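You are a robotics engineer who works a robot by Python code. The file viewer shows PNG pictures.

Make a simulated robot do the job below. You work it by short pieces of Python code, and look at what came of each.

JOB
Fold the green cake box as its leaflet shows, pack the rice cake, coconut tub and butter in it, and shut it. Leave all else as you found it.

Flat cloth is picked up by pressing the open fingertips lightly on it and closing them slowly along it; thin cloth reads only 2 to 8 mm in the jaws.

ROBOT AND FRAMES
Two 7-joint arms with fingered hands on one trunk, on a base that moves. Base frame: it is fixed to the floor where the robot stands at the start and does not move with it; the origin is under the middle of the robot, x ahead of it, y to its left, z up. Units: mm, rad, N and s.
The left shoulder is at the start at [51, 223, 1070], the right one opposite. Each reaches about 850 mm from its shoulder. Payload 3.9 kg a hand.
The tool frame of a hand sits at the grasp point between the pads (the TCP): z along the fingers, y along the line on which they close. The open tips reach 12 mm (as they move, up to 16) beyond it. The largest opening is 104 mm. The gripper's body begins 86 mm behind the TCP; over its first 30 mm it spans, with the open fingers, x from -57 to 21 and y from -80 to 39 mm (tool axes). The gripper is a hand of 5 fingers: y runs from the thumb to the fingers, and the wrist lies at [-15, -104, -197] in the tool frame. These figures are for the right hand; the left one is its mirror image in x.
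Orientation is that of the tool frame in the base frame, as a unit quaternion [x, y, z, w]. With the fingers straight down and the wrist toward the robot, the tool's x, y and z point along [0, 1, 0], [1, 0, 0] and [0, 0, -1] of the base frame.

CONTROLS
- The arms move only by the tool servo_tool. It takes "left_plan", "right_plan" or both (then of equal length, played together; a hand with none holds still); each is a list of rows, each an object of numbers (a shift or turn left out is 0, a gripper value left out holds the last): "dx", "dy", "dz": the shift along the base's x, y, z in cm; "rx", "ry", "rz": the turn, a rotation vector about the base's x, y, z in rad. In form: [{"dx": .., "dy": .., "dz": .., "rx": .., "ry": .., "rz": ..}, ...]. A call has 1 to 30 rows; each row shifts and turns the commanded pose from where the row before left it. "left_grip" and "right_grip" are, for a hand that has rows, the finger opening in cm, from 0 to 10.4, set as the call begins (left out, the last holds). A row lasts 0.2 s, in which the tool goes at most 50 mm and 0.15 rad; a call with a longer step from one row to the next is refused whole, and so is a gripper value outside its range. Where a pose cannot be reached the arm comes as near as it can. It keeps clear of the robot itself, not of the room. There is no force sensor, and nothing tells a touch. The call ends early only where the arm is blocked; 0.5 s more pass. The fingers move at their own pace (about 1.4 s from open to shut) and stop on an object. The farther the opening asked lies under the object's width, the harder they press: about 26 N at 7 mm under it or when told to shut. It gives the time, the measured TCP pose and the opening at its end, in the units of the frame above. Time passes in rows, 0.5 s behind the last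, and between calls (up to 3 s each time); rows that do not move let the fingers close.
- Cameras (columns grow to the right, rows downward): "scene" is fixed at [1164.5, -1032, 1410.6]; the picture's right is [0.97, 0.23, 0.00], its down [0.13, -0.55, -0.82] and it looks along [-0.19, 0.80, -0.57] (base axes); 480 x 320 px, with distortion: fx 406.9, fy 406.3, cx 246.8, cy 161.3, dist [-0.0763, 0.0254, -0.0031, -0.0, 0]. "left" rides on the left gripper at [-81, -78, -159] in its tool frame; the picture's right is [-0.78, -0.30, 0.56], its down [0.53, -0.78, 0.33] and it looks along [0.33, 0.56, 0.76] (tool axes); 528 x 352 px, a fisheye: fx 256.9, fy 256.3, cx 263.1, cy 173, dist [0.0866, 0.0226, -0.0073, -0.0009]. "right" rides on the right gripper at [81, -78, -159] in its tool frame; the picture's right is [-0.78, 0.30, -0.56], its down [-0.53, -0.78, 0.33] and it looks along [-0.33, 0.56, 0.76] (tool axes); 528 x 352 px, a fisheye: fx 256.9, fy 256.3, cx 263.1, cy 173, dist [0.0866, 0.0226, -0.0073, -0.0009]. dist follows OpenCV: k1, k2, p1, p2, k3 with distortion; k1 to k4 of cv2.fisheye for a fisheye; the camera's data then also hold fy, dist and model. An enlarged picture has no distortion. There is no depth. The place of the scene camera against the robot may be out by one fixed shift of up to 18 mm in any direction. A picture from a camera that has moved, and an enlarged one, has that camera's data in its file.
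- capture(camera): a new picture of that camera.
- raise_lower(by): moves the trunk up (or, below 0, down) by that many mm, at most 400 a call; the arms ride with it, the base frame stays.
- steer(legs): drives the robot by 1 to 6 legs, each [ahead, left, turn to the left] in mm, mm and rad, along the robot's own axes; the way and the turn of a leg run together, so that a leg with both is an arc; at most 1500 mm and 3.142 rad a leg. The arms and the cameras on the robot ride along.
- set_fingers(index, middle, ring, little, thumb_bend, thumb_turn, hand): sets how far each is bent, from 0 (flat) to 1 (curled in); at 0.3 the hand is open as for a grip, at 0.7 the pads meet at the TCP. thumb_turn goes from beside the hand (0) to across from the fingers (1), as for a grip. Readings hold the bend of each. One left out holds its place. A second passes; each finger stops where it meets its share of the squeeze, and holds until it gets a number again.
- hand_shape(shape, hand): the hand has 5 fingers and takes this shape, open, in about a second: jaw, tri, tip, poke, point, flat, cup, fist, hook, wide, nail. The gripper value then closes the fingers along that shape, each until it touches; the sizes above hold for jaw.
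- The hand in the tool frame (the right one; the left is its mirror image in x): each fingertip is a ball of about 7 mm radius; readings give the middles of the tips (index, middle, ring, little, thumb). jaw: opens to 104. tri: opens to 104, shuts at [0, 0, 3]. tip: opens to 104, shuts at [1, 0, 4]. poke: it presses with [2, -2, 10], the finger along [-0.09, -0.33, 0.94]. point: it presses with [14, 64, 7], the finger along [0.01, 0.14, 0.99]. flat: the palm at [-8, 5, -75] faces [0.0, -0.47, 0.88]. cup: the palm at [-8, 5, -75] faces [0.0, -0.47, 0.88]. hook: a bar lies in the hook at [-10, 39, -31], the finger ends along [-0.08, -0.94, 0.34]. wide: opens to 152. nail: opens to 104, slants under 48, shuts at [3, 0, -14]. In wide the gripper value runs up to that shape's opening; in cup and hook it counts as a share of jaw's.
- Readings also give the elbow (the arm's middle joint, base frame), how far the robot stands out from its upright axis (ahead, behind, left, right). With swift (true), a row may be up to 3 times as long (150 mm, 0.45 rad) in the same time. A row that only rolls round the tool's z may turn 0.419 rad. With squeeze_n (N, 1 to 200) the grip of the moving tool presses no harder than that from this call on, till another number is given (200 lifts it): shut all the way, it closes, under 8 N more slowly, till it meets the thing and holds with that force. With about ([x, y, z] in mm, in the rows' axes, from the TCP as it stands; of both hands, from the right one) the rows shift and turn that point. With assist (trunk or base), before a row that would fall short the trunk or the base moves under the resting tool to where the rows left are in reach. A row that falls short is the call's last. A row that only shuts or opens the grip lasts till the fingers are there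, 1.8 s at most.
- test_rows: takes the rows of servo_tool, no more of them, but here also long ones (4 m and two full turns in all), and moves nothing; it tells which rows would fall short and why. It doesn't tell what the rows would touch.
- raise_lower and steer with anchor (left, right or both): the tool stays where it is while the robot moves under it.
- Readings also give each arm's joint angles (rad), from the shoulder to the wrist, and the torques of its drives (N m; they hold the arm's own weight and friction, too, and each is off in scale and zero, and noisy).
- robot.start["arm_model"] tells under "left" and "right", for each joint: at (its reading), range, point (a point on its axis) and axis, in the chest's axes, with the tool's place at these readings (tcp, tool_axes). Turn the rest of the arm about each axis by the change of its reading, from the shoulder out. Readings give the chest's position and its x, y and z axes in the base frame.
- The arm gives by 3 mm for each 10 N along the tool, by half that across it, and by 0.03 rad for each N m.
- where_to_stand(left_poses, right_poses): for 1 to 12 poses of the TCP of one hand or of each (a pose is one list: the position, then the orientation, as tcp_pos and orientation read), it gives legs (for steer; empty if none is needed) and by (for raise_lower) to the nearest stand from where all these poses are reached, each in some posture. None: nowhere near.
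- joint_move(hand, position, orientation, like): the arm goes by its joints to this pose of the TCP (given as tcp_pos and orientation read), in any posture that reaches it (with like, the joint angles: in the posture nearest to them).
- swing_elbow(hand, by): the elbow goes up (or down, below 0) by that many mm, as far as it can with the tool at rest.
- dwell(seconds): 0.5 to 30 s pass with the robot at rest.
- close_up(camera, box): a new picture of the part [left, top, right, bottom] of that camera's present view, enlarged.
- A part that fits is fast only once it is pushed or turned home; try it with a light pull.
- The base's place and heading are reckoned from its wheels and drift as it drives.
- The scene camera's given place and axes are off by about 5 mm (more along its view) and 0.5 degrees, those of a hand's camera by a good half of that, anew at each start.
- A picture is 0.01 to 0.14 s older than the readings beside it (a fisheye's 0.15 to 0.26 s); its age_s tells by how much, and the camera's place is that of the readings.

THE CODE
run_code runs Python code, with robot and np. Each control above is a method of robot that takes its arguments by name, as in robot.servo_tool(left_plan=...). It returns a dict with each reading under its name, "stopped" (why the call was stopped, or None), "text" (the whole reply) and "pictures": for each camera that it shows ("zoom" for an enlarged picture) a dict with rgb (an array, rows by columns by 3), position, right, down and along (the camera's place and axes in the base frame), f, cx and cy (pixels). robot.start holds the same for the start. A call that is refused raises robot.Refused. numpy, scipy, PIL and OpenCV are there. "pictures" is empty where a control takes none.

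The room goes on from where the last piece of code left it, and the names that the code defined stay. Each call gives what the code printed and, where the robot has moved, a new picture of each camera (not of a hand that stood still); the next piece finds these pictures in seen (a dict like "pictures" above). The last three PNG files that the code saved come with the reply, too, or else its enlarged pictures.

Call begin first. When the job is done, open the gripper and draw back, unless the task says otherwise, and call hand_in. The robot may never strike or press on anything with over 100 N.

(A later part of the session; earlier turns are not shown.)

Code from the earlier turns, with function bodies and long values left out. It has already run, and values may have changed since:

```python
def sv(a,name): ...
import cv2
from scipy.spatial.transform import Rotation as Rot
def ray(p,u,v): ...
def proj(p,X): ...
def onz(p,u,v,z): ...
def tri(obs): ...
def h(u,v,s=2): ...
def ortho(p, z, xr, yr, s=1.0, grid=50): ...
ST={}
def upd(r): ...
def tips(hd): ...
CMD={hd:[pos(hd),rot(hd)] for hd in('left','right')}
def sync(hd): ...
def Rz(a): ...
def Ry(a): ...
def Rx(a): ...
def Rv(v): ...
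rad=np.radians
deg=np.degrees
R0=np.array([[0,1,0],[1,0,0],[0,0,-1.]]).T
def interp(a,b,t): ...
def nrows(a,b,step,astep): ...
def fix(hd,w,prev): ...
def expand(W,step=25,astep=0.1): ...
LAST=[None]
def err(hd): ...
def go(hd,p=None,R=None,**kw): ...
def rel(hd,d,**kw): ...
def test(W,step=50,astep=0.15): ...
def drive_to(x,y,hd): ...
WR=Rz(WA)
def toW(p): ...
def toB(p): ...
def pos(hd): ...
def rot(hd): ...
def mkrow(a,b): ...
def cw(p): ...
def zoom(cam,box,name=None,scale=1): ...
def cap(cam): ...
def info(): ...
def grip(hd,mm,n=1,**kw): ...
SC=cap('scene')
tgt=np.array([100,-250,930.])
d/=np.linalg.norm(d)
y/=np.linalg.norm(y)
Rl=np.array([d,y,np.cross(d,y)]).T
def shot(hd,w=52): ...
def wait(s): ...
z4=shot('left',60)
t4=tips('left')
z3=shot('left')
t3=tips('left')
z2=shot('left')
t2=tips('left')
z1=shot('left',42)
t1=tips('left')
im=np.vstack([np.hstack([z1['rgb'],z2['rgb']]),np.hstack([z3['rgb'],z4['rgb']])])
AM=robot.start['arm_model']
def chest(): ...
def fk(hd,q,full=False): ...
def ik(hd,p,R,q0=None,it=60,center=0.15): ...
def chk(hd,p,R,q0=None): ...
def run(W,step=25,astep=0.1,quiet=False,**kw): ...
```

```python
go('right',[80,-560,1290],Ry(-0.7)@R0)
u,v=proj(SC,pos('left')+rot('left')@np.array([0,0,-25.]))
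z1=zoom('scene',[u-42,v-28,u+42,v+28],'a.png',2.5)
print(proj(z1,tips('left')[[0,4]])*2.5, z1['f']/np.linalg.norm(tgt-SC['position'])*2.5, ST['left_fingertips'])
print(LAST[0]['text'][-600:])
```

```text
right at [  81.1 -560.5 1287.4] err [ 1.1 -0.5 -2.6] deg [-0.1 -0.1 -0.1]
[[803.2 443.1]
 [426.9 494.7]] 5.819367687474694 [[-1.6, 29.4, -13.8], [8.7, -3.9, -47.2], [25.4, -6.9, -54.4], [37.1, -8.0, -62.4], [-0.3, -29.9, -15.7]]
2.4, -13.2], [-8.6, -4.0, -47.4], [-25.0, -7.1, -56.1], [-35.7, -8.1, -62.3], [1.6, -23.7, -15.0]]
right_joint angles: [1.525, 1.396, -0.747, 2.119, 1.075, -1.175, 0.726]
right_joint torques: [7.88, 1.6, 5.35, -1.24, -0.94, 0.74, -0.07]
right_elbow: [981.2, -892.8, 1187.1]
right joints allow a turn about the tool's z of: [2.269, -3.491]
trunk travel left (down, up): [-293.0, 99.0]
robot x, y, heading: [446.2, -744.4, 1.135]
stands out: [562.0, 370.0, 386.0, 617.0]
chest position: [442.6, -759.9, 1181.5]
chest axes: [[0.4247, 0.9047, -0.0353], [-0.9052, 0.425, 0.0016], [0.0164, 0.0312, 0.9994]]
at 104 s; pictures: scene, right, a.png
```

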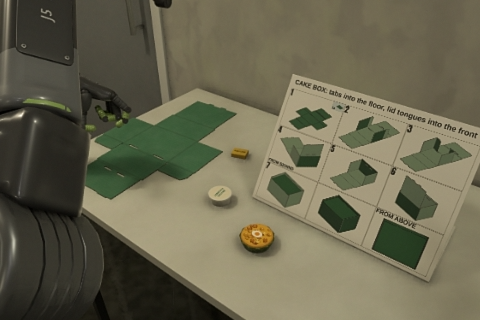

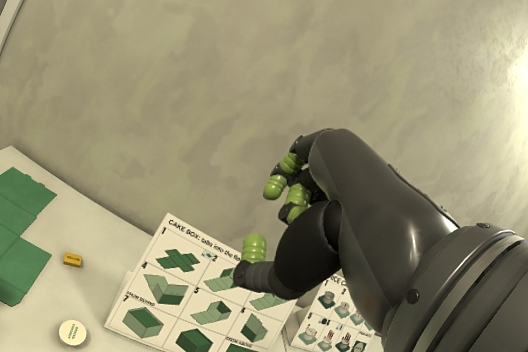

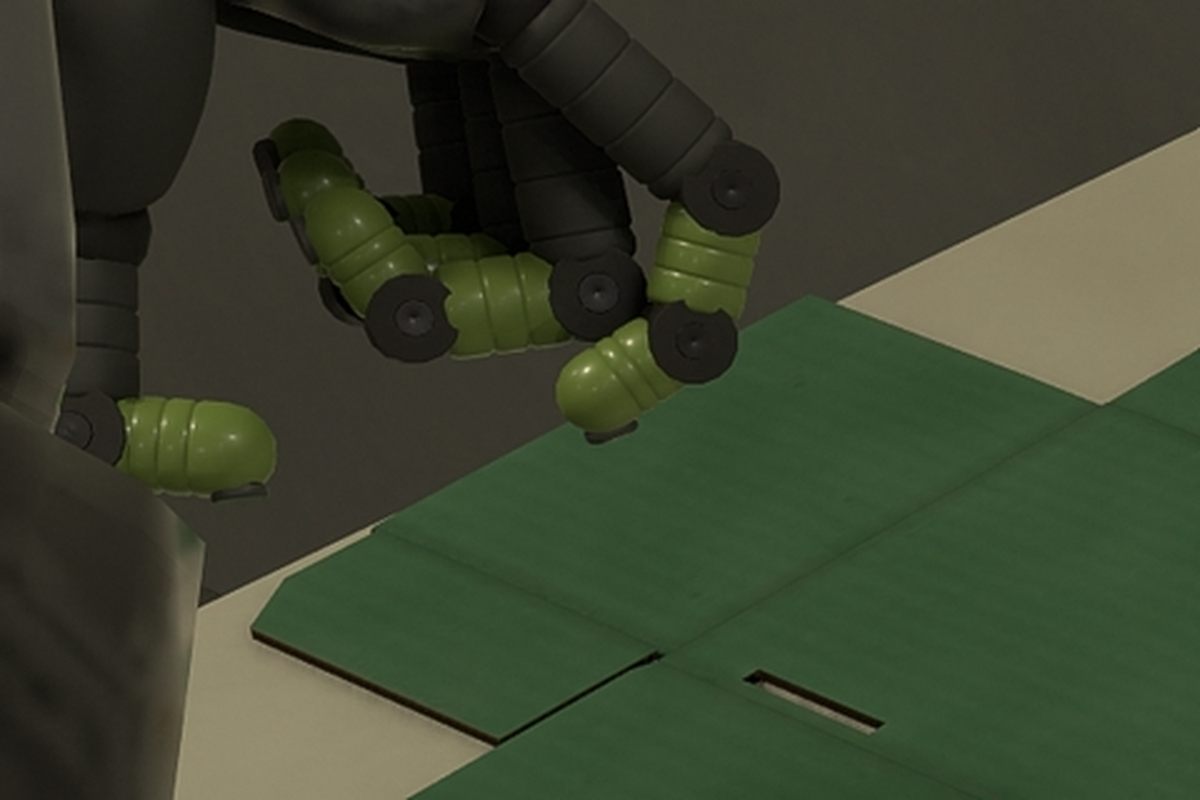

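```python
def aim(hd,pts,name=None,scale=1,mar=12):
    if hd=='scene': p=SC
    else: p=campose(hd)
    uv=np.atleast_2d(proj(p,pts)); W,H=(480,320) if hd=='scene' else (528,352)
    b=[max(0,uv[:,0].min()-mar),max(0,uv[:,1].min()-mar),min(W,uv[:,0].max()+mar),min(H,uv[:,1].max()+mar)]
    return zoom(hd,b,name,scale)
MOUNT={}
for hd in('left','right'):
    p=cap(hd); R=rot(hd)
    MOUNT[hd]=dict(position=R.T@(p['position']-pos(hd)),right=R.T@p['right'],down=R.T@p['down'],along=R.T@p['along'],**{k:p[k] for k in('f','fy','cx','cy','dist','model')})
    print(hd,MOUNT[hd]['position'])
def campose(hd,P=None,R=None):
    if P is None: P,R=pos(hd),rot(hd)
    m=dict(MOUNT[hd]); m['position']=P+R@m['position']
    for k in('right','down','along'): m[k]=R@m[k]
    return m
VIEWS=[]
box4=np.array([[20,0,783],[20,-360,783],[570,-90,783],[570,-270,783],[300,0,783],[300,-360,783]])
for p,R in [([180,-90,960],Rz(-0.3)@R0),([230,-20,980],Rz(-1.2)@R0),([100,-120,920],Rz(0.1)@Ry(-0.3)@R0)]:
    chk('left',p,R)
    if go('left',p,R):
        wait(0.6); VIEWS.append(cap('left')); VIEWS.append(aim('left',box4))
sv(np.hstack([ortho(v,784,(0,600),(-380,30),1.1,50) for v in VIEWS[1::2]]),'a.png')
```

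```text
left [ -81.3  -79.  -158.5]
right [  78.9  -77.  -159.5]
left [180. -90. 960.] e 0.0 margin 0.79 q [1.36, 0.61, -1.29, 1.64, 0.96, -1.22, 0.73] elbow [ -98.   193.7 1116.9]
left at [180.6 -88.4 963.9] err [0.6 1.6 3.9] deg [ 0.4 -0.2  0. ]
left [230. -20. 980.] e 0.0 margin 0.65 q [1.37, 0.5, -1.03, 0.95, 1.63, -1.35, -0.86] elbow [ -80.3  164.9 1121.7]
left at [229.2 -19.2 981.7] err [-0.8  0.8  1.7] deg [-0.3 -0.4 -0.2]
left [ 100. -120.  920.] e 0.0 margin 0.34 q [0.7, 0.37, -0.91, 2.06, -0.05, -1.67, 1.01] elbow [-169.4  126.4  941.6]
left at [  99.4 -119.5  921.4] err [-0.6  0.5  1.4] deg [0.6 0.2 0.2]
at 115 s; pictures: scene, left, a.png
```

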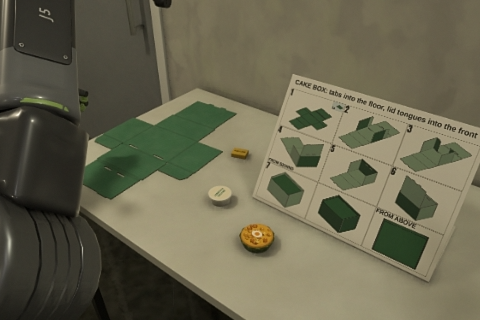

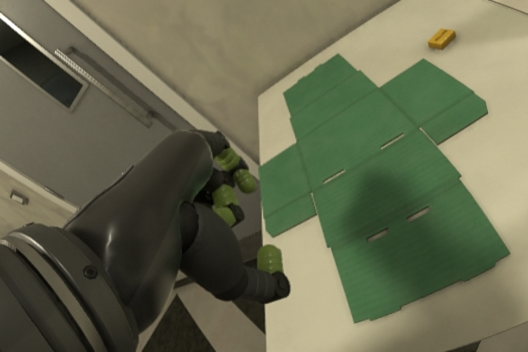

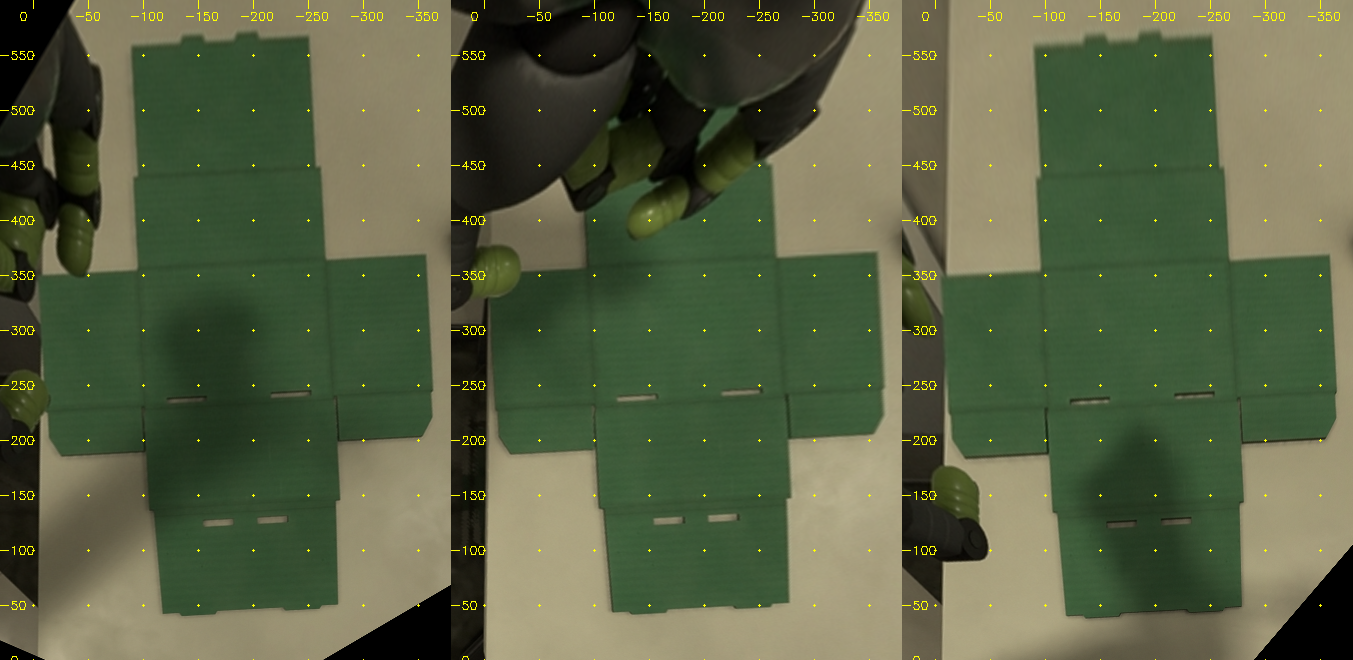

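```python
def cap(cam):
    r=robot.capture(camera=cam); upd(r); z=cw(r['pictures'][cam]); z['cam']=cam
    if cam!='scene': z['hp']=pos(cam); z['hR']=rot(cam)
    return z
print(robot.capture(camera='left')['text'])
go('left',[90,60,980],Rz(-0.2)@R0)
for p,R in [([120,-420,1010],Rz(0.3)@R0),([220,-340,980],Rz(1.0)@R0),([120,-280,930],Rz(0.0)@Ry(-0.3)@R0),([180,-300,960],Rz(0.3)@R0)]:
    chk('right',p,R)
    if go('right',p,R):
        wait(0.6); VIEWS.append(cap('right')); VIEWS.append(aim('right',box4))
sv(np.hstack([ortho(v,784,(0,600),(-380,30),0.9,50) for v in VIEWS[7::2]]),'a.png')
for v in VIEWS[::2]: print(v['hR'].T@(v['position']-v['hp']))
```

```text
taken
left at [ 89.6  60.1 982.6] err [-0.4  0.1  2.6] deg [ 0.3 -0.4  0.1]
right [ 120. -420. 1010.] e 0.0 margin 0.61 q [1.43, 0.99, -1.26, 1.9, 1.17, -1.22, 0.63] elbow [-176.6 -685.1 1153. ]
right at [ 119.6 -418.1 1010. ] err [-0.4  1.9  0. ] deg [-0.5  0.  -0.1]
right [ 220. -340.  980.] e 0.0 margin 0.79 q [1.36, 0.54, -1.1, 1.18, 1.52, -1.21, -0.47] elbow [ -85.6 -575.5 1115.4]
right at [ 221.3 -339.7  977.9] err [ 1.3  0.3 -2.1] deg [-0.3 -0.4 -0.1]
right [ 120. -280.  930.] e 0.0 margin 0.48 q [1.11, 0.58, -1.31, 2.04, 0.27, -1.51, 1.33] elbow [-114.9 -585.4 1047.6]
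right at [ 121.4 -279.4  930.2] err [1.4 0.6 0.2] deg [-0.2 -0.2 -0.4]
right [ 180. -300.  960.] e 0.0 margin 0.80 q [1.39, 0.6, -1.33, 1.64, 0.97, -1.21, 0.76] elbow [ -92.4 -588.6 1122.1]
right at [ 181.6 -300.   960.9] err [1.6 0.  0.9] deg [-0.3 -0.1 -0. ]
[ -81.3  -77.8 -158.7]
[ -82.1  -78.7 -159.8]
[ -80.2  -79.  -161. ]
[  77.7  -77.1 -159.6]
[  79.4  -80.9 -159.4]
[  79.7  -78.9 -157.3]
[  78.8  -77.6 -159. ]
at 129 s; pictures: scene, right, left, a.png
```

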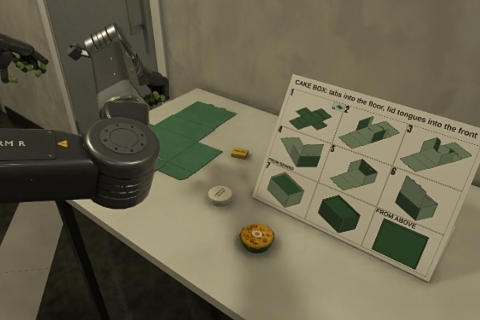

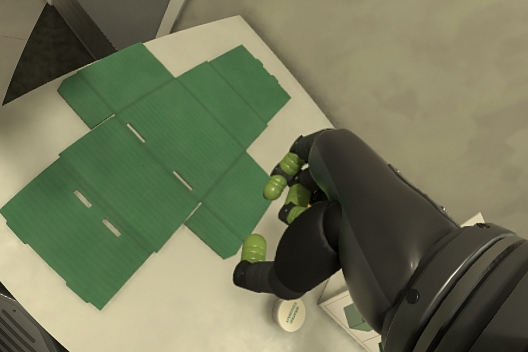

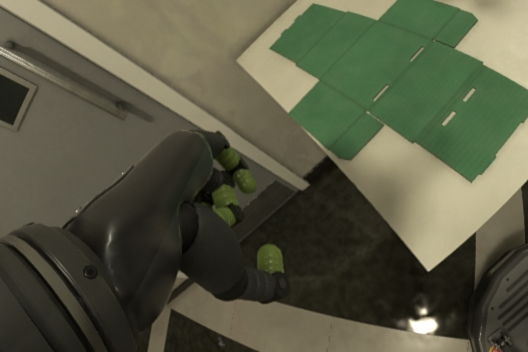

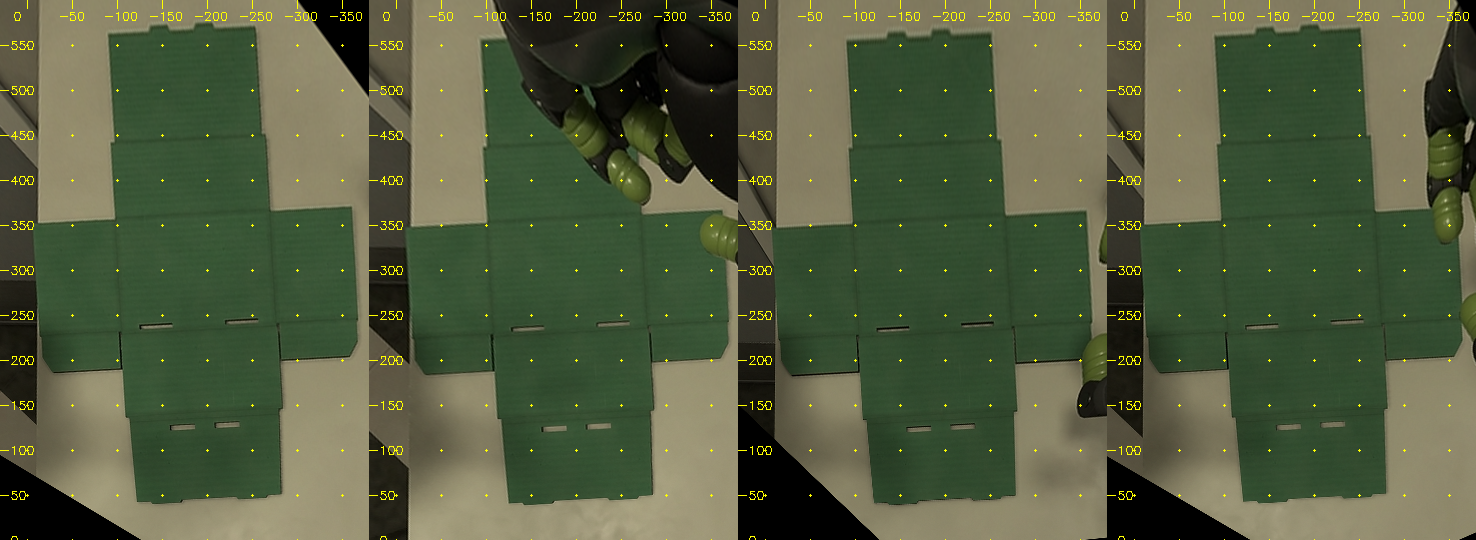

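```python
def rect(p,O,ex,ey,xr,yr,s=2.,grid=20):
    xs=np.arange(xr[1],xr[0],-1/s); ys=np.arange(yr[1],yr[0],-1/s)
    X,Y=np.meshgrid(xs,ys,indexing='ij')
    Q=np.array(O)+X.reshape(-1,1)*np.array(ex)+Y.reshape(-1,1)*np.array(ey)
    uv=proj(p,Q).astype(np.float32); uv[((Q-p['position'])@p['along'])<1]=-10
    im=np.ascontiguousarray(cv2.remap(p['rgb'],uv[:,0].reshape(X.shape),uv[:,1].reshape(X.shape),cv2.INTER_CUBIC))
    im=np.clip(im.astype(float)*1.4,0,255).astype(np.uint8)
    if grid:
        for x in range(int(np.ceil(xr[0]/grid))*grid,int(xr[1]),grid):
            r=int(round((xr[1]-x)*s)); cv2.putText(im,str(x),(2,r+4),0,0.35,(255,0,0),1)
            for y in range(int(np.ceil(yr[0]/grid))*grid,int(yr[1]),grid):
                c=int(round((yr[1]-y)*s)); im[max(r-1,0):r+1,max(c-1,0):c+1]=(255,0,0)
        for y in range(int(np.ceil(yr[0]/grid))*grid,int(yr[1]),grid):
            cv2.putText(im,str(y),(int((yr[1]-y)*s)-12,12),0,0.35,(255,0,0),1)
    return im
th=rad(3.0); ex=np.array([np.cos(th),np.sin(th),0]); ey=np.array([-np.sin(th),np.cos(th),0])
zc=aim('right',np.array([[40,-110,784],[40,-280,784],[260,-20,784],[260,-360,784]]),mar=5)
sv(rect(zc,[235.5,-189,784],ex,ey,(-205,30),(-190,190),3.2),'a.png')
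sv(rect(VIEWS[-1],[235.5,-189,784],ex,ey,(100,345),(-190,190),3.0),'b.png')
```

```text
at 129 s; pictures: a.png, b.png
```

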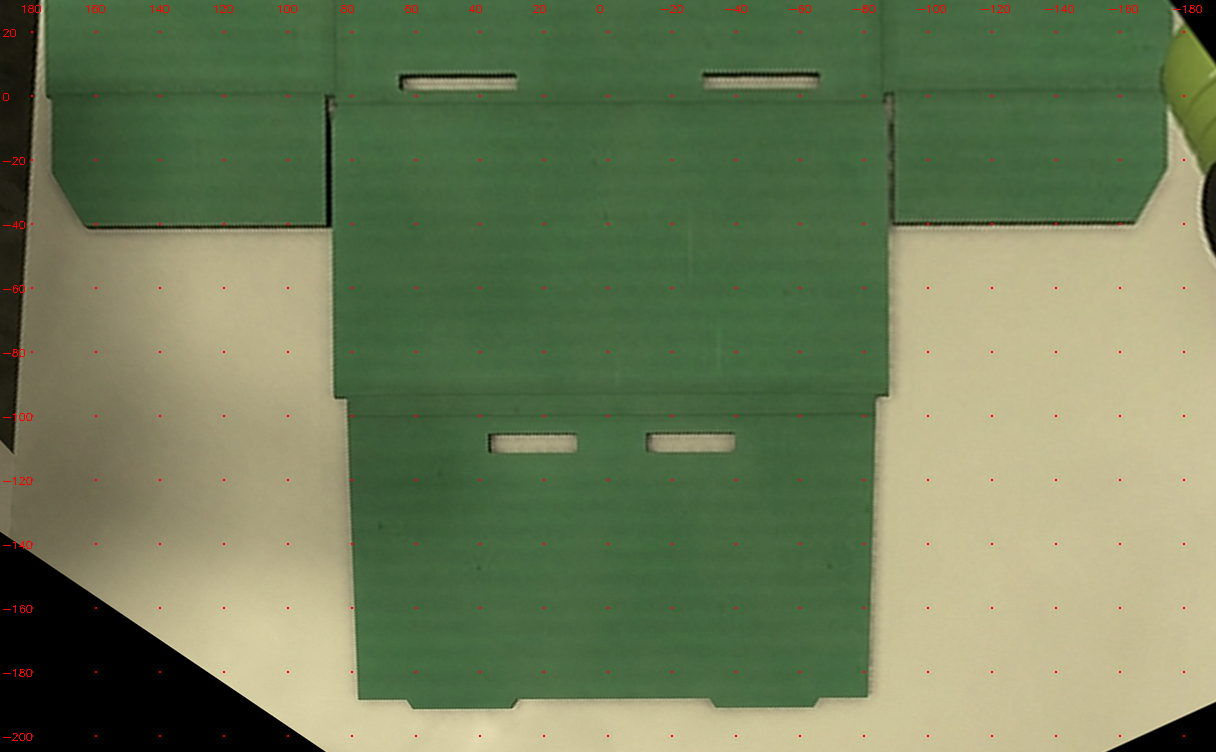

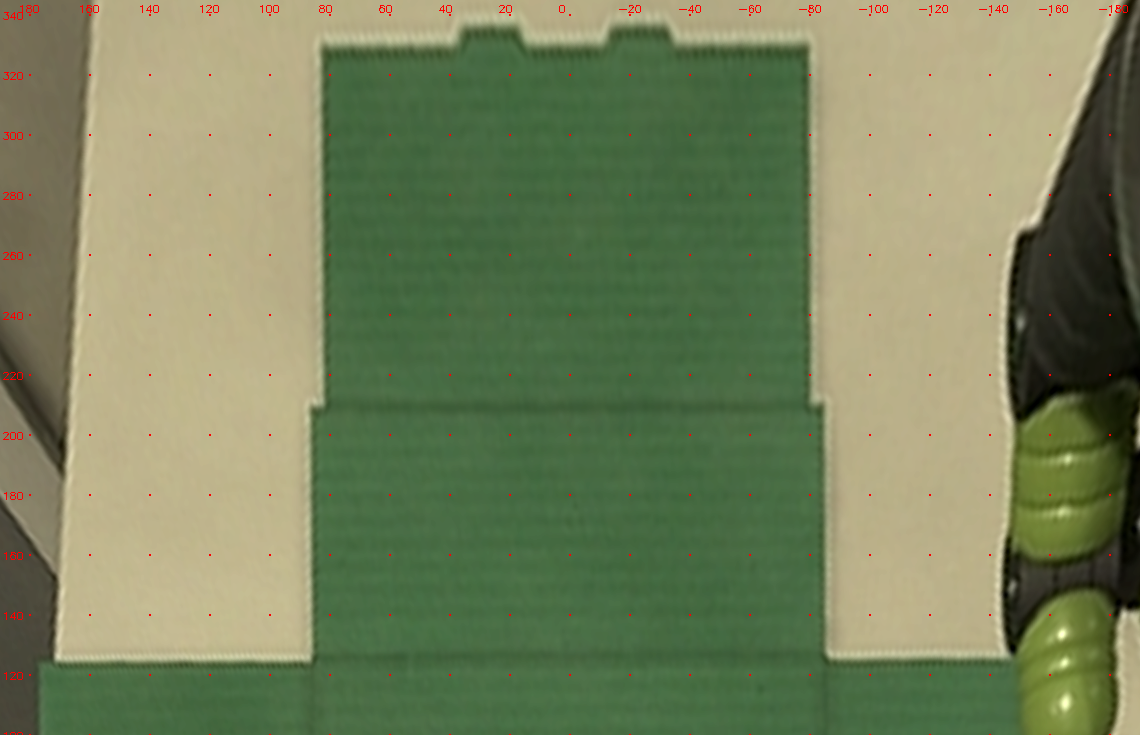

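```python
upd(robot.hand_shape(shape='jaw',hand='right')); wait(2.5); grip('right',70); grip('right',70,3)
print(ST['right_fingertips'])
Rr=Rz(0.35)@R0
chk('right',[290,-190,797],Rr)
go('right',[290,-190,830],Rr)
go('right',[290,-190,806],Rr,step=10)
def wrench(hd,tau):
    P,Q,pts,axs=fk(hd,ST[hd+'_joint angles'],True)
    J=np.array([np.r_[np.cross(a,P-x)/1000] for a,x in zip(axs,pts)])
    return np.linalg.lstsq(J,-np.array(tau),rcond=None)[0]
def tq(hd): return np.array(ST[hd+'_joint torques'])
def creep(hd,d,n,stop=None):
    t0=tq(hd); e0=err(hd)[0]
    for i in range(n):
        rel(hd,d,quiet=True); e=err(hd)[0]-e0
        print(i,'cmd',CMD[hd][0],'de',e,'F',wrench(hd,tq(hd)-t0),'tipz',tips(hd)[:,2],ST[hd+'_bend'])
        if stop and -e@np.array(d)/np.linalg.norm(d)>stop: break
creep('right',[0,0,-2],8,stop=2.5)
```

```text
[[6.2, 42.7, 3.9], [-12.0, 41.9, 4.4], [-28.0, 42.6, -0.4], [-41.7, 44.2, -12.8], [-0.1, -41.6, 2.9]]
right [ 290. -190.  797.] e 0.0 margin 0.33 q [1.22, -0.08, -1.22, 0.49, 0.89, -0.76, 0.28] elbow [ -65.4 -377.8 1057.1]
right at [ 291.5 -189.9  831.2] err [1.5 0.1 1.2] deg [-0.4 -0.  -0.4]
right at [ 290.5 -189.1  806.5] err [0.5 0.9 0.5] deg [-0.3 -0.1 -0.4]
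0 cmd [ 290. -190.  804.] de [ 0.6 -0.4  0.7] F [-2.8 -1.5  1.7] tipz [801.3 800.9 805.8 818.3 802.8] [0.43, 0.43, 0.43, 0.44, 0.43, 0.99]
1 cmd [ 290. -190.  802.] de [-0.  -0.7 -0.8] F [-2.3 -1.5  1.1] tipz [797.8 797.4 802.3 814.8 799.3] [0.43, 0.43, 0.43, 0.44, 0.43, 0.99]
2 cmd [ 290. -190.  800.] de [ 1.3 -0.6 -0.7] F [-2.5 -1.4  1.6] tipz [795.9 795.5 800.4 812.9 797.4] [0.43, 0.43, 0.43, 0.44, 0.43, 0.99]
3 cmd [ 290. -190.  798.] de [ 2.4 -0.3  0. ] F [-3.  -1.6  2.5] tipz [794.6 794.2 799.1 811.6 796.1] [0.43, 0.43, 0.43, 0.44, 0.43, 0.99]
4 cmd [ 290. -190.  796.] de [ 0.8 -1.  -0.1] F [-2.3 -1.2  1.3] tipz [792.5 792.1 797.  809.5 794. ] [0.43, 0.43, 0.43, 0.44, 0.43, 0.99]
5 cmd [ 290. -190.  794.] de [1.  0.8 1. ] F [-2.2 -1.6  2.1] tipz [791.6 791.2 796.1 808.6 793.1] [0.43, 0.43, 0.43, 0.44, 0.43, 0.99]
6 cmd [ 290. -190.  792.] de [ 0.6 -0.8  2.2] F [-1.7 -1.7  4.6] tipz [790.9 790.5 795.4 807.9 792.1] [0.43, 0.44, 0.43, 0.44, 0.43, 0.99]
7 cmd [ 290. -190.  790.] de [ 0.7 -0.5  4. ] F [-1.  -2.3  6.7] tipz [790.7 790.3 795.2 807.7 791.5] [0.43, 0.44, 0.43, 0.44, 0.43, 0.99]
at 143 s; pictures: scene, right
```

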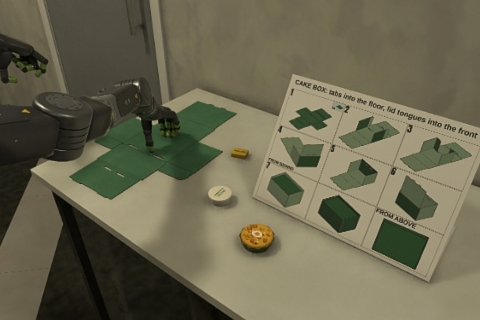

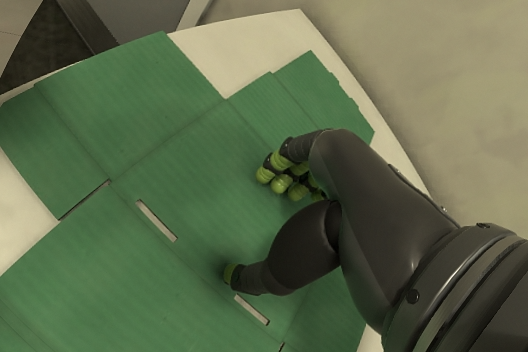

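```python
ZT=781.8; ZB=783.8
go('right',[160,-165,789.5],Rz(0.35-rad(3.3))@R0,step=12)
zl=aim('left',np.array([[-120,-70,784],[-120,-250,784],[240,30,784],[440,-70,784],[440,-250,784],[60,-340,784],[0,0,784]]))
sv(np.hstack([rect(zl,[0,0,ZB],[1,0,0],[0,1,0],(-110,450),(-360,60),1.3,50),rect(cap('right'),[0,0,ZB],[1,0,0],[0,1,0],(-110,450),(-360,60),1.3,50)]),'a.png')
```

```text
right at [ 162.4 -165.7  795.1] err [ 2.4 -0.7  5.6] deg [-0.1 -0.8 -0.4]
at 146 s; pictures: scene, right, a.png
```

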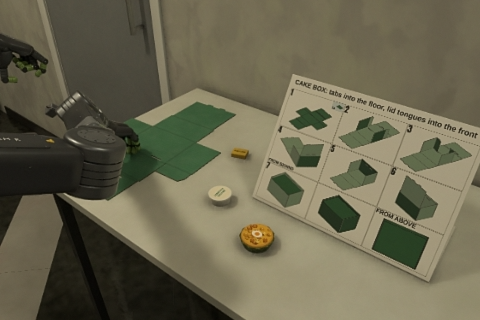

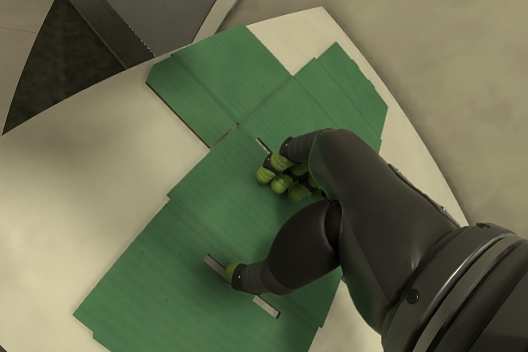

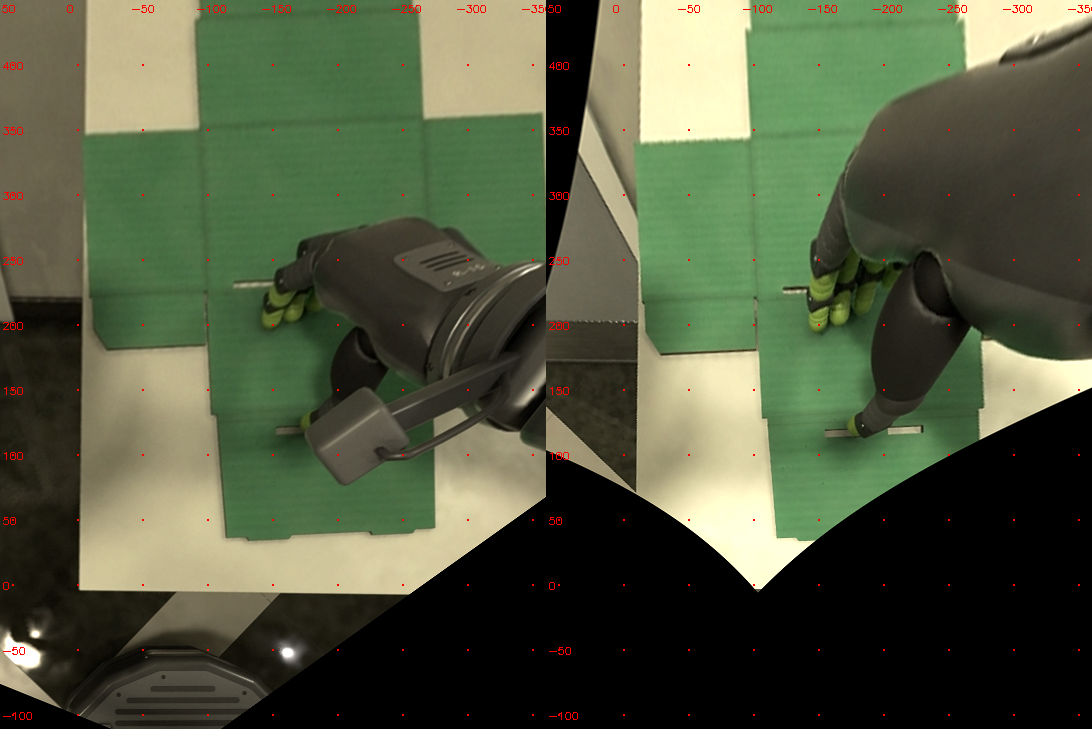

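```python
rel('right',[0,0,40])
upd(robot.hand_shape(shape='wide',hand='right')); wait(1.5); grip('right',135); grip('right',135,3)
print(ST['right_bend'],ST['right_fingertips'])
Rr=Rz(0.2)@R0
go('right',[270,-180,815],Rr)
def lowest(hd): return tips(hd)[:,2].min()-7
go('right',[270,-180,CMD['right'][0][2]-(lowest('right')-ZB)+3],step=10)
creep('right',[0,0,-2.5],5,stop=4.5)
aim('left',tips('right'),'a.png',1.5,mar=25);
```

```text
right at [ 160.1 -167.   831.6] err [ 0.1 -2.   2.1] deg [-0.4 -0.  -0.3]
[0.21, 0.21, 0.19, 0.1, 0.0, 1.0] [[5.7, 74.3, -7.5], [-10.0, 74.7, -6.4], [-27.4, 75.3, -10.0], [-43.9, 71.0, -30.8], [-0.3, -74.3, -6.7]]
right at [ 269.2 -179.5  816.9] err [-0.8  0.5  1.9] deg [-0.3 -0.1 -0.1]
right at [ 270.6 -179.8  786. ] err [0.6 0.2 0.6] deg [-0.3 -0.1 -0.1]
0 cmd [ 270.  -180.   782.9] de [0.5 1.6 0.2] F [0.8 0.2 0.5] tipz [791.2 790.2 793.9 814.8 790.3] [0.21, 0.21, 0.19, 0.1, 0.0, 1.0]
1 cmd [ 270.  -180.   780.4] de [0.  0.4 2.5] F [-0.5 -0.5  3.5] tipz [791.3 791.3 794.1 815.1 789.8] [0.21, 0.21, 0.19, 0.1, 0.0, 1.0]
2 cmd [ 270.  -180.   777.9] de [0.6 0.3 4.7] F [-0.7 -1.   6.9] tipz [791.6 790.6 794.4 815.3 790.6] [0.21, 0.21, 0.19, 0.1, 0.0, 1.0]
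at 155 s; pictures: scene, right, a.png
```

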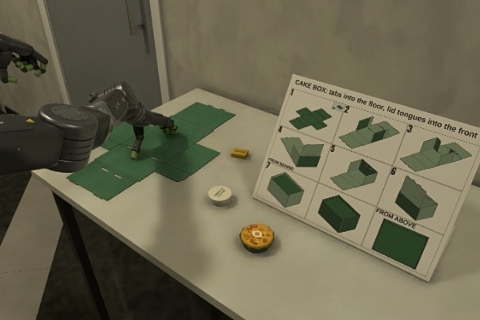

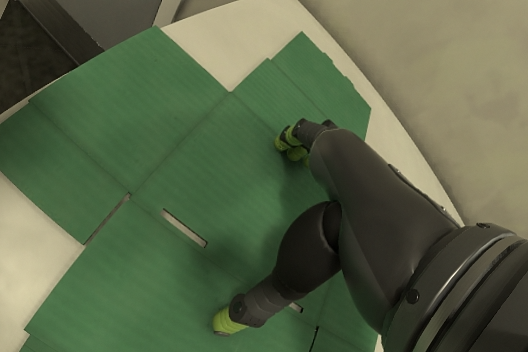

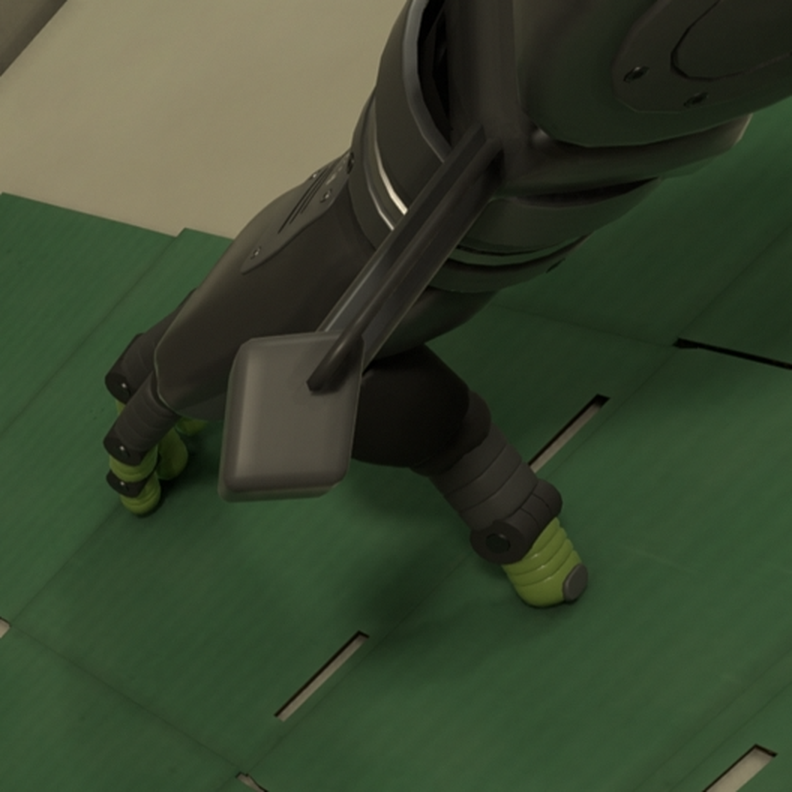

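```python
t0=tq('right')
for i in range(2):
    rel('right',[-20,5,0],step=8); print(wrench('right',tq('right')-t0))
def top(cam,xr=(-110,450),yr=(-360,60),s=1.3,z=None):
    z=ZB if z is None else z
    p=aim(cam,np.array([[x,y,z] for x in np.linspace(*xr,4) for y in np.linspace(*yr,4)]),mar=0)
    return rect(p,[0,0,z],[1,0,0],[0,1,0],xr,yr,s,50)
sv(top('left',(-50,400),s=1.2),'a.png')
```

```text
right at [ 253.1 -174.   782.2] err [3.1 1.  4.3] deg [-0.2 -0.8 -0.1]
[ 4.9  1.5 -0.8]
right at [ 232.6 -169.9  785.9] err [2.6 0.1 8. ] deg [-0.3  0.   0.2]
[2.4 0.  3.8]
at 158 s; pictures: scene, right, a.png
```

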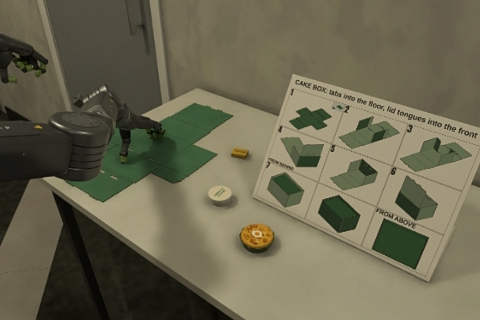

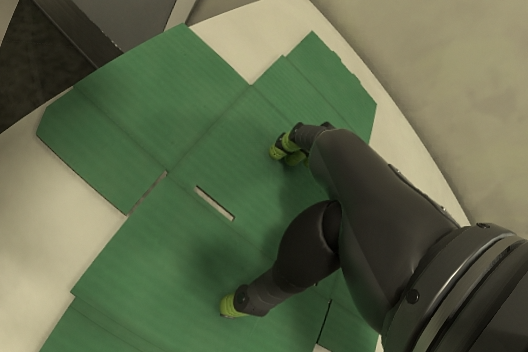

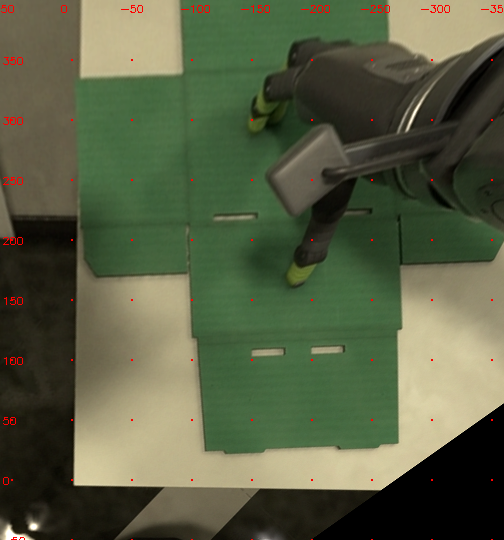

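```python
rel('right',[0,0,45])
def fingers(hd,w=2.0,**kw):
    upd(robot.set_fingers(hand=hd,**kw))
    if w: wait(w)
    print(hd,ST[hd+'_bend'],ST[hd+'_fingertips'])
fingers('right',index=0.08,middle=0.04,ring=0.09,little=0.0,thumb_bend=0.3,thumb_turn=0.3)
```

```text
right at [ 231.  -168.6  824.1] err [1.  1.4 1.2] deg [-0.4  0.  -0.2]
right [0.07, 0.04, 0.09, 0.0, 0.07, 0.29] [[9.5, 87.9, -14.8], [-10.9, 101.3, -14.4], [-30.9, 87.7, -13.9], [-52.7, 76.6, -36.2], [92.2, -46.5, -42.2]]
at 162 s; pictures: scene, right
```

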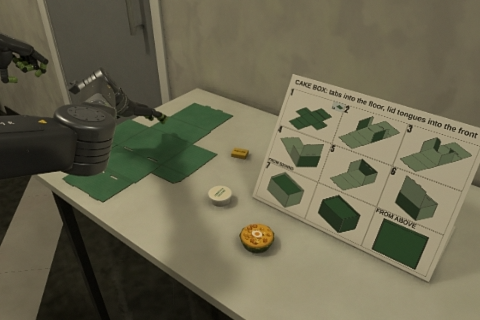

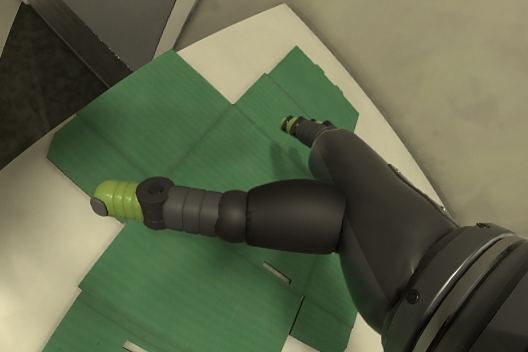

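```python
def tipgo(hd,tp,P,R=None,**kw):
    R=CMD[hd][1] if R is None else R
    return go(hd,np.array(P,float)-R@np.array(tp,float),R,**kw)
TP3=np.array([-11,92,-14.4])
Rr=Rz(0.15)@R0
tipgo('right',TP3,[285,-180,805],Rr)
tipgo('right',TP3,[285,-180,792],Rr,step=8)
t0=tq('right')
creep('right',[0,0,-2.5],4,stop=4.5)
for i in range(2):
    rel('right',[-20,5,0],step=8); print(wrench('right',tq('right')-t0),tips('right')[:3].mean(0))
sv(top('left',(-50,400),s=1.2),'a.png')
```

```text
right at [ 193.7 -183.1  792.4] err [ 1.3 -0.2  1.8] deg [-0.6 -0.1  0. ]
right at [ 193.4 -182.3  778.7] err [1.  0.5 1.1] deg [-0.5 -0.   0.2]
0 cmd [ 192.4 -182.9  775.1] de [0.6 1.2 0. ] F [-1.2 -1.5  1.2] tipz [790.8 790.6 790.3 812.8 817.6] [0.07, 0.04, 0.09, 0.0, 0.0, 0.28]
1 cmd [ 192.4 -182.9  772.6] de [-0.7  0.9  0.4] F [1.6 0.9 1.7] tipz [789.3 789.1 788.8 811.2 815.1] [0.07, 0.04, 0.09, 0.0, 0.0, 0.28]
2 cmd [ 192.4 -182.9  770.1] de [-0.3  0.3  0.9] F [-0.3 -0.4  3.8] tipz [788.6 790.2 787.4 809.1 813.7] [0.07, 0.03, 0.08, 0.0, 0.0, 0.28]
3 cmd [ 192.4 -182.9  767.6] de [1.8 0.2 4.1] F [3.5 1.3 5.7] tipz [790.4 789.5 788.7 810.9 813.5] [0.08, 0.03, 0.1, 0.0, 0.0, 0.28]
right at [ 175.  -178.1  770.2] err [ 2.6 -0.2  2.6] deg [-0.2 -1.  -0.3]
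[4.7 0.3 4.8] [ 268.8 -175.4  788.1]
right at [ 154.6 -172.2  770.9] err [2.2 0.6 3.3] deg [ 0.  -1.2 -0.5]
[ 5.  -0.1  5.1] [ 247.9 -169.   788.5]
at 170 s; pictures: scene, right, a.png
```

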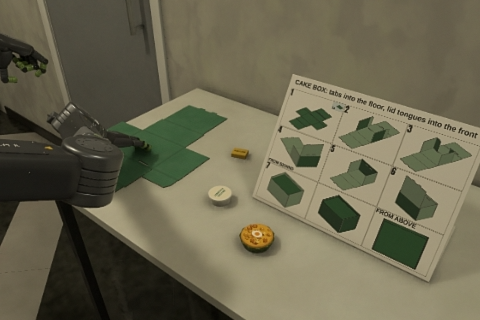

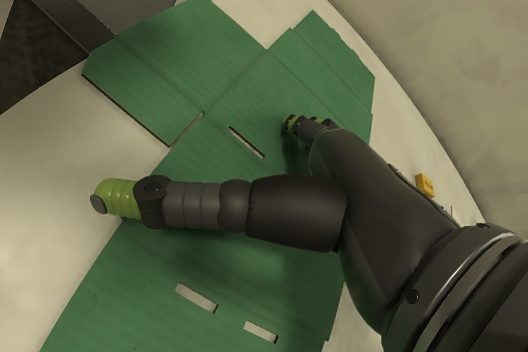

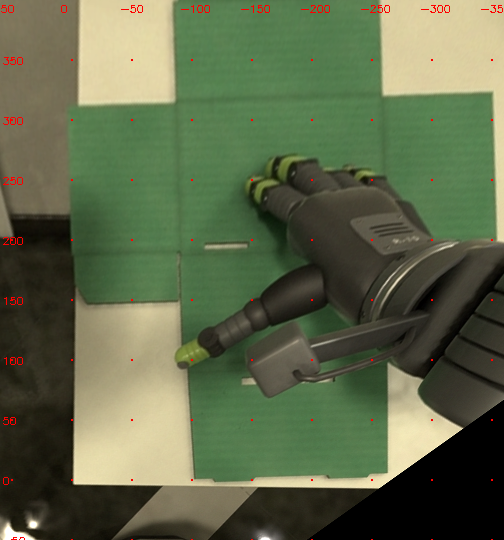

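```python
rel('right',[0,0,-2.5],quiet=True)
go('right',CMD['right'][0]+[-80,22,0],step=8); print(wrench('right',tq('right')-t0),tips('right')[:3].mean(0))
sv(top('left',(-120,330),s=1.2),'a.png')
```

```text
right at [  75.6 -151.1  768.4] err [ 3.2 -0.2  3.3] deg [-0.2 -1.3 -0.2]
[ 6.1 -1.1  8.1] [ 171.6 -147.9  788.3]
at 174 s; pictures: scene, right, a.png
```

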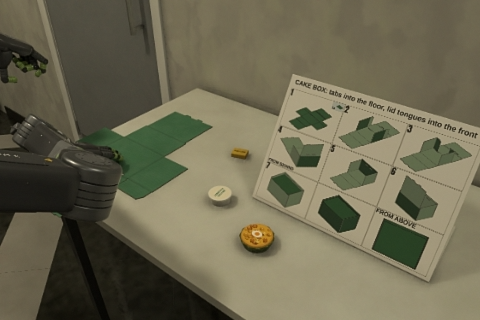

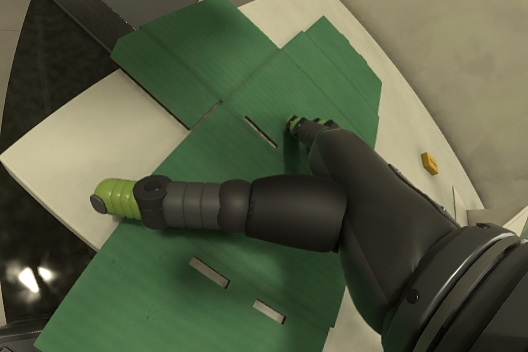

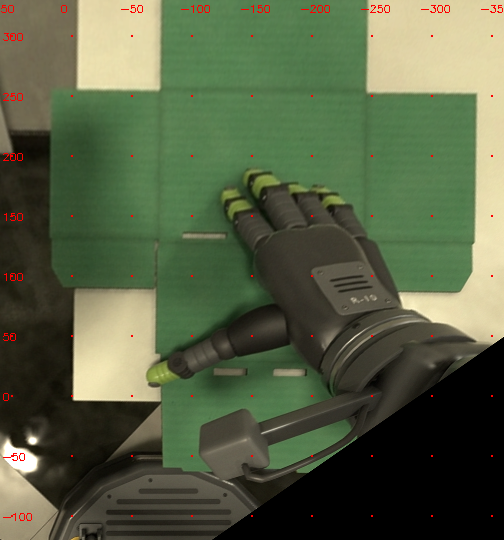

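```python
go('right',CMD['right'][0]+[-125,12,0],step=8); print(wrench('right',tq('right')-t0),tips('right')[:3].mean(0))
go('left',[40,40,1000],Rz(-0.45)@R0)
sv(top('left',(-200,260),s=1.2),'a.png')
```

```text
right at [ -48.  -139.   771.4] err [ 4.6 -0.1  6.3] deg [-0.1 -2.  -0.5]
[10.8 -3.7 13.6] [  44.7 -135.   789.3]
left at [  40.2   41.3 1002.6] err [0.2 1.3 2.6] deg [ 0.3 -0.1  0.1]
at 179 s; pictures: scene, right, left, a.png
```

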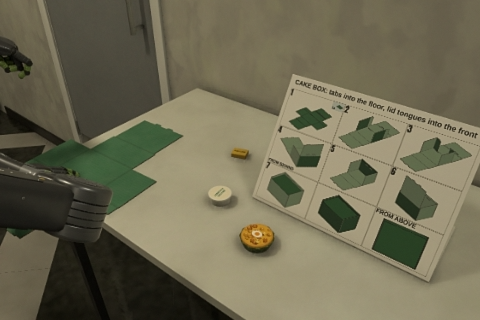

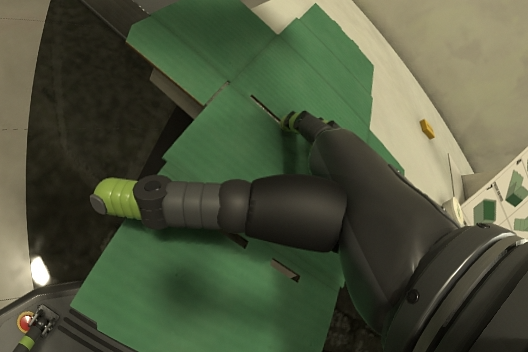

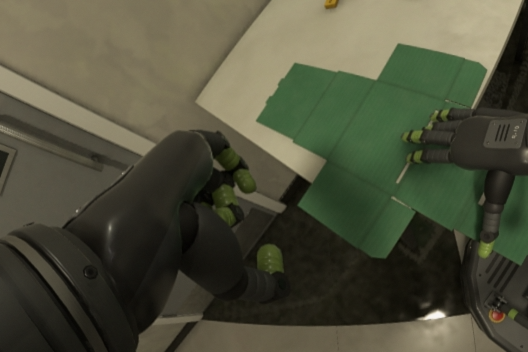

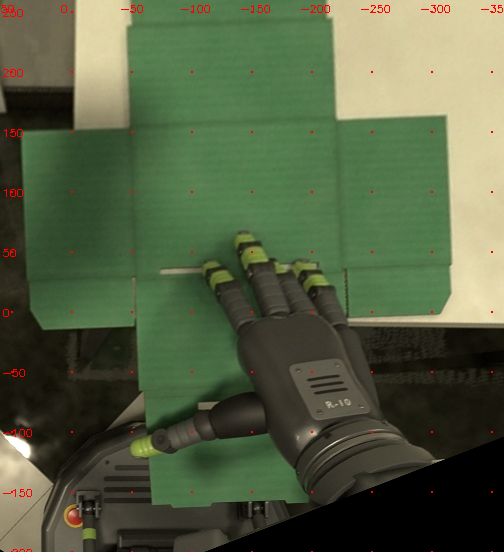

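```python
rel('right',[0,0,35],quiet=True)
Rr=Rz(0.5)@R0
tipgo('right',TP3,[100,-180,810],Rr,quiet=True)
tipgo('right',TP3,[100,-180,785.5],Rr,step=8)
print(tips('right')[:3])
upd(robot.hand_shape(shape='fist',hand='left')); wait(1.5)
fingers('left',w=4,index=0)
TI={'left':np.array(ST['left_fingertips'][0])}
Rl=Rz(rad(-65))@Ry(rad(-10))@R0
for P in([95,90,800],[95,24,752],[95,-100,860]):
    chk('left',np.array(P)-Rl@TI['left'],Rl)
tipgo('left',TI['left'],[90,100,860],Rl)
tipgo('left',TI['left'],[90,85,752],Rl)
```

```text
right at [  15.6 -213.9  773.7] err [1.6 0.6 2.6] deg [ 0.1 -0.6 -0.3]
[[  88.  -162.7  789.8]
 [ 109.4 -175.8  790.7]
 [ 107.1 -198.5  790.5]]
left [0.01, 1.0, 1.0, 1.0, 0.87, 0.86] [[-11.1, 96.3, -24.4], [9.7, -7.0, -57.2], [25.8, -9.8, -63.8], [37.1, -9.9, -66.7], [-19.2, 18.7, -20.5]]
left [ 66.8 176.8 759.2] e 0.0 margin 0.75 q [0.4, 0.84, -0.29, 1.21, 1.69, -1.26, -1.4] elbow [-275.   264.9  975.7]
left [ 66.8 110.8 711.2] e 0.0 margin 0.88 q [0.36, 0.73, -0.35, 1.25, 1.59, -1.13, -1.35] elbow [-274.8  237.1  946.8]
left [ 66.8 -13.2 819.2] e 0.0 margin 0.80 q [0.55, 0.84, -0.68, 1.71, 1.47, -0.97, -0.74] elbow [-244.8  260.2  987.1]
left at [ 59.9 186.8 820.1] err [-1.9  0.   0.9] deg [-0.1 -0.5  0. ]
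left at [ 61.1 171.7 712.7] err [-0.7 -0.1  1.5] deg [-0.1 -0.4  0.1]
at 197 s; pictures: scene, right, left
```

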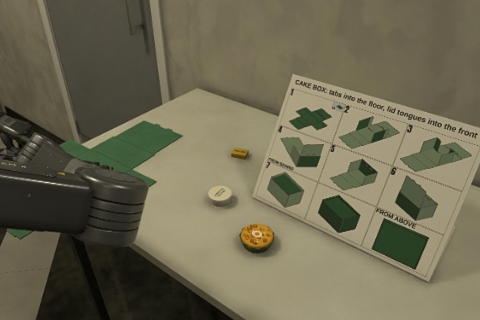

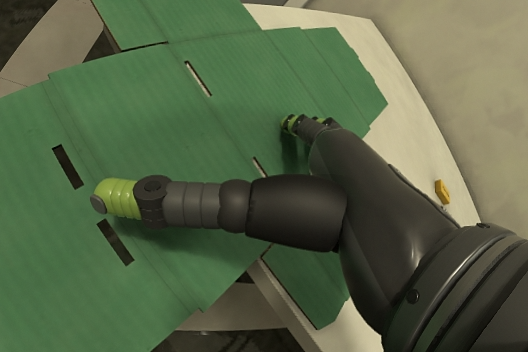

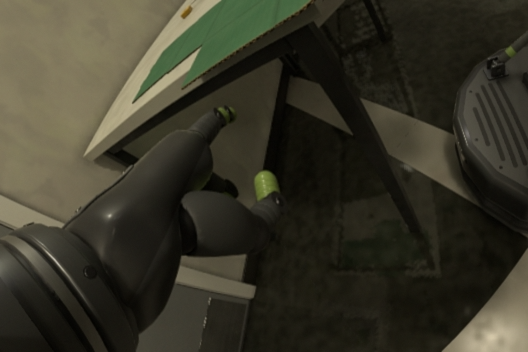

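```python
print(ST['left_fingertips'],ST['left_bend'])
def arcA(phi,r=70,x=95,Yh=-50.3,off=8):
    f=rad(phi); return np.array([x,Yh+r*np.cos(f)+off*np.sin(f),ZT+1+r*np.sin(f)-off*np.cos(f)])
def tippath(hd,tp,Ps,Rs=None,**kw):
    if Rs is None: Rs=[CMD[hd][1]]*len(Ps)
    return run({hd:[(np.array(P,float)-R@np.array(tp),R) for P,R in zip(Ps,Rs)]},**kw)
tipgo('left',TI['left'],[95,20,754],step=15)
rel('left',[0,0,4],quiet=True)
tl=tq('left'); tr=tq('right')
for a in ([0,8,15],[22,30,38,45],[52,60,68,75,82,90]):
    tippath('left',TI['left'],[arcA(f) for f in a],step=10,quiet=True)
    print(a[-1],'tip',tips('left')[0],'FL',wrench('left',tq('left')-tl),'FR',wrench('right',tq('right')-tr))
```

```text
[[-11.1, 96.3, -24.4], [9.7, -7.0, -57.2], [25.8, -9.8, -63.8], [37.1, -9.9, -66.7], [-19.2, 18.7, -20.5]] [0.0, 1.0, 1.0, 1.0, 0.87, 0.86]
left at [ 65.7 106.8 715.7] err [-1.   0.   2.5] deg [-0.1 -0.2  0.2]
15 tip [ 93.4  17.4 799.2] FL [-2.6  0.8  2.1] FR [1.7 0.4 1.7]
45 tip [ 91.3   3.4 831.2] FL [-3.3  2.4 -0.9] FR [3.2 1.  4. ]
90 tip [ 99.7 -35.  852. ] FL [-3.8  2.6  2.8] FR [2.1 0.6 1. ]
at 204 s; pictures: scene, left
```

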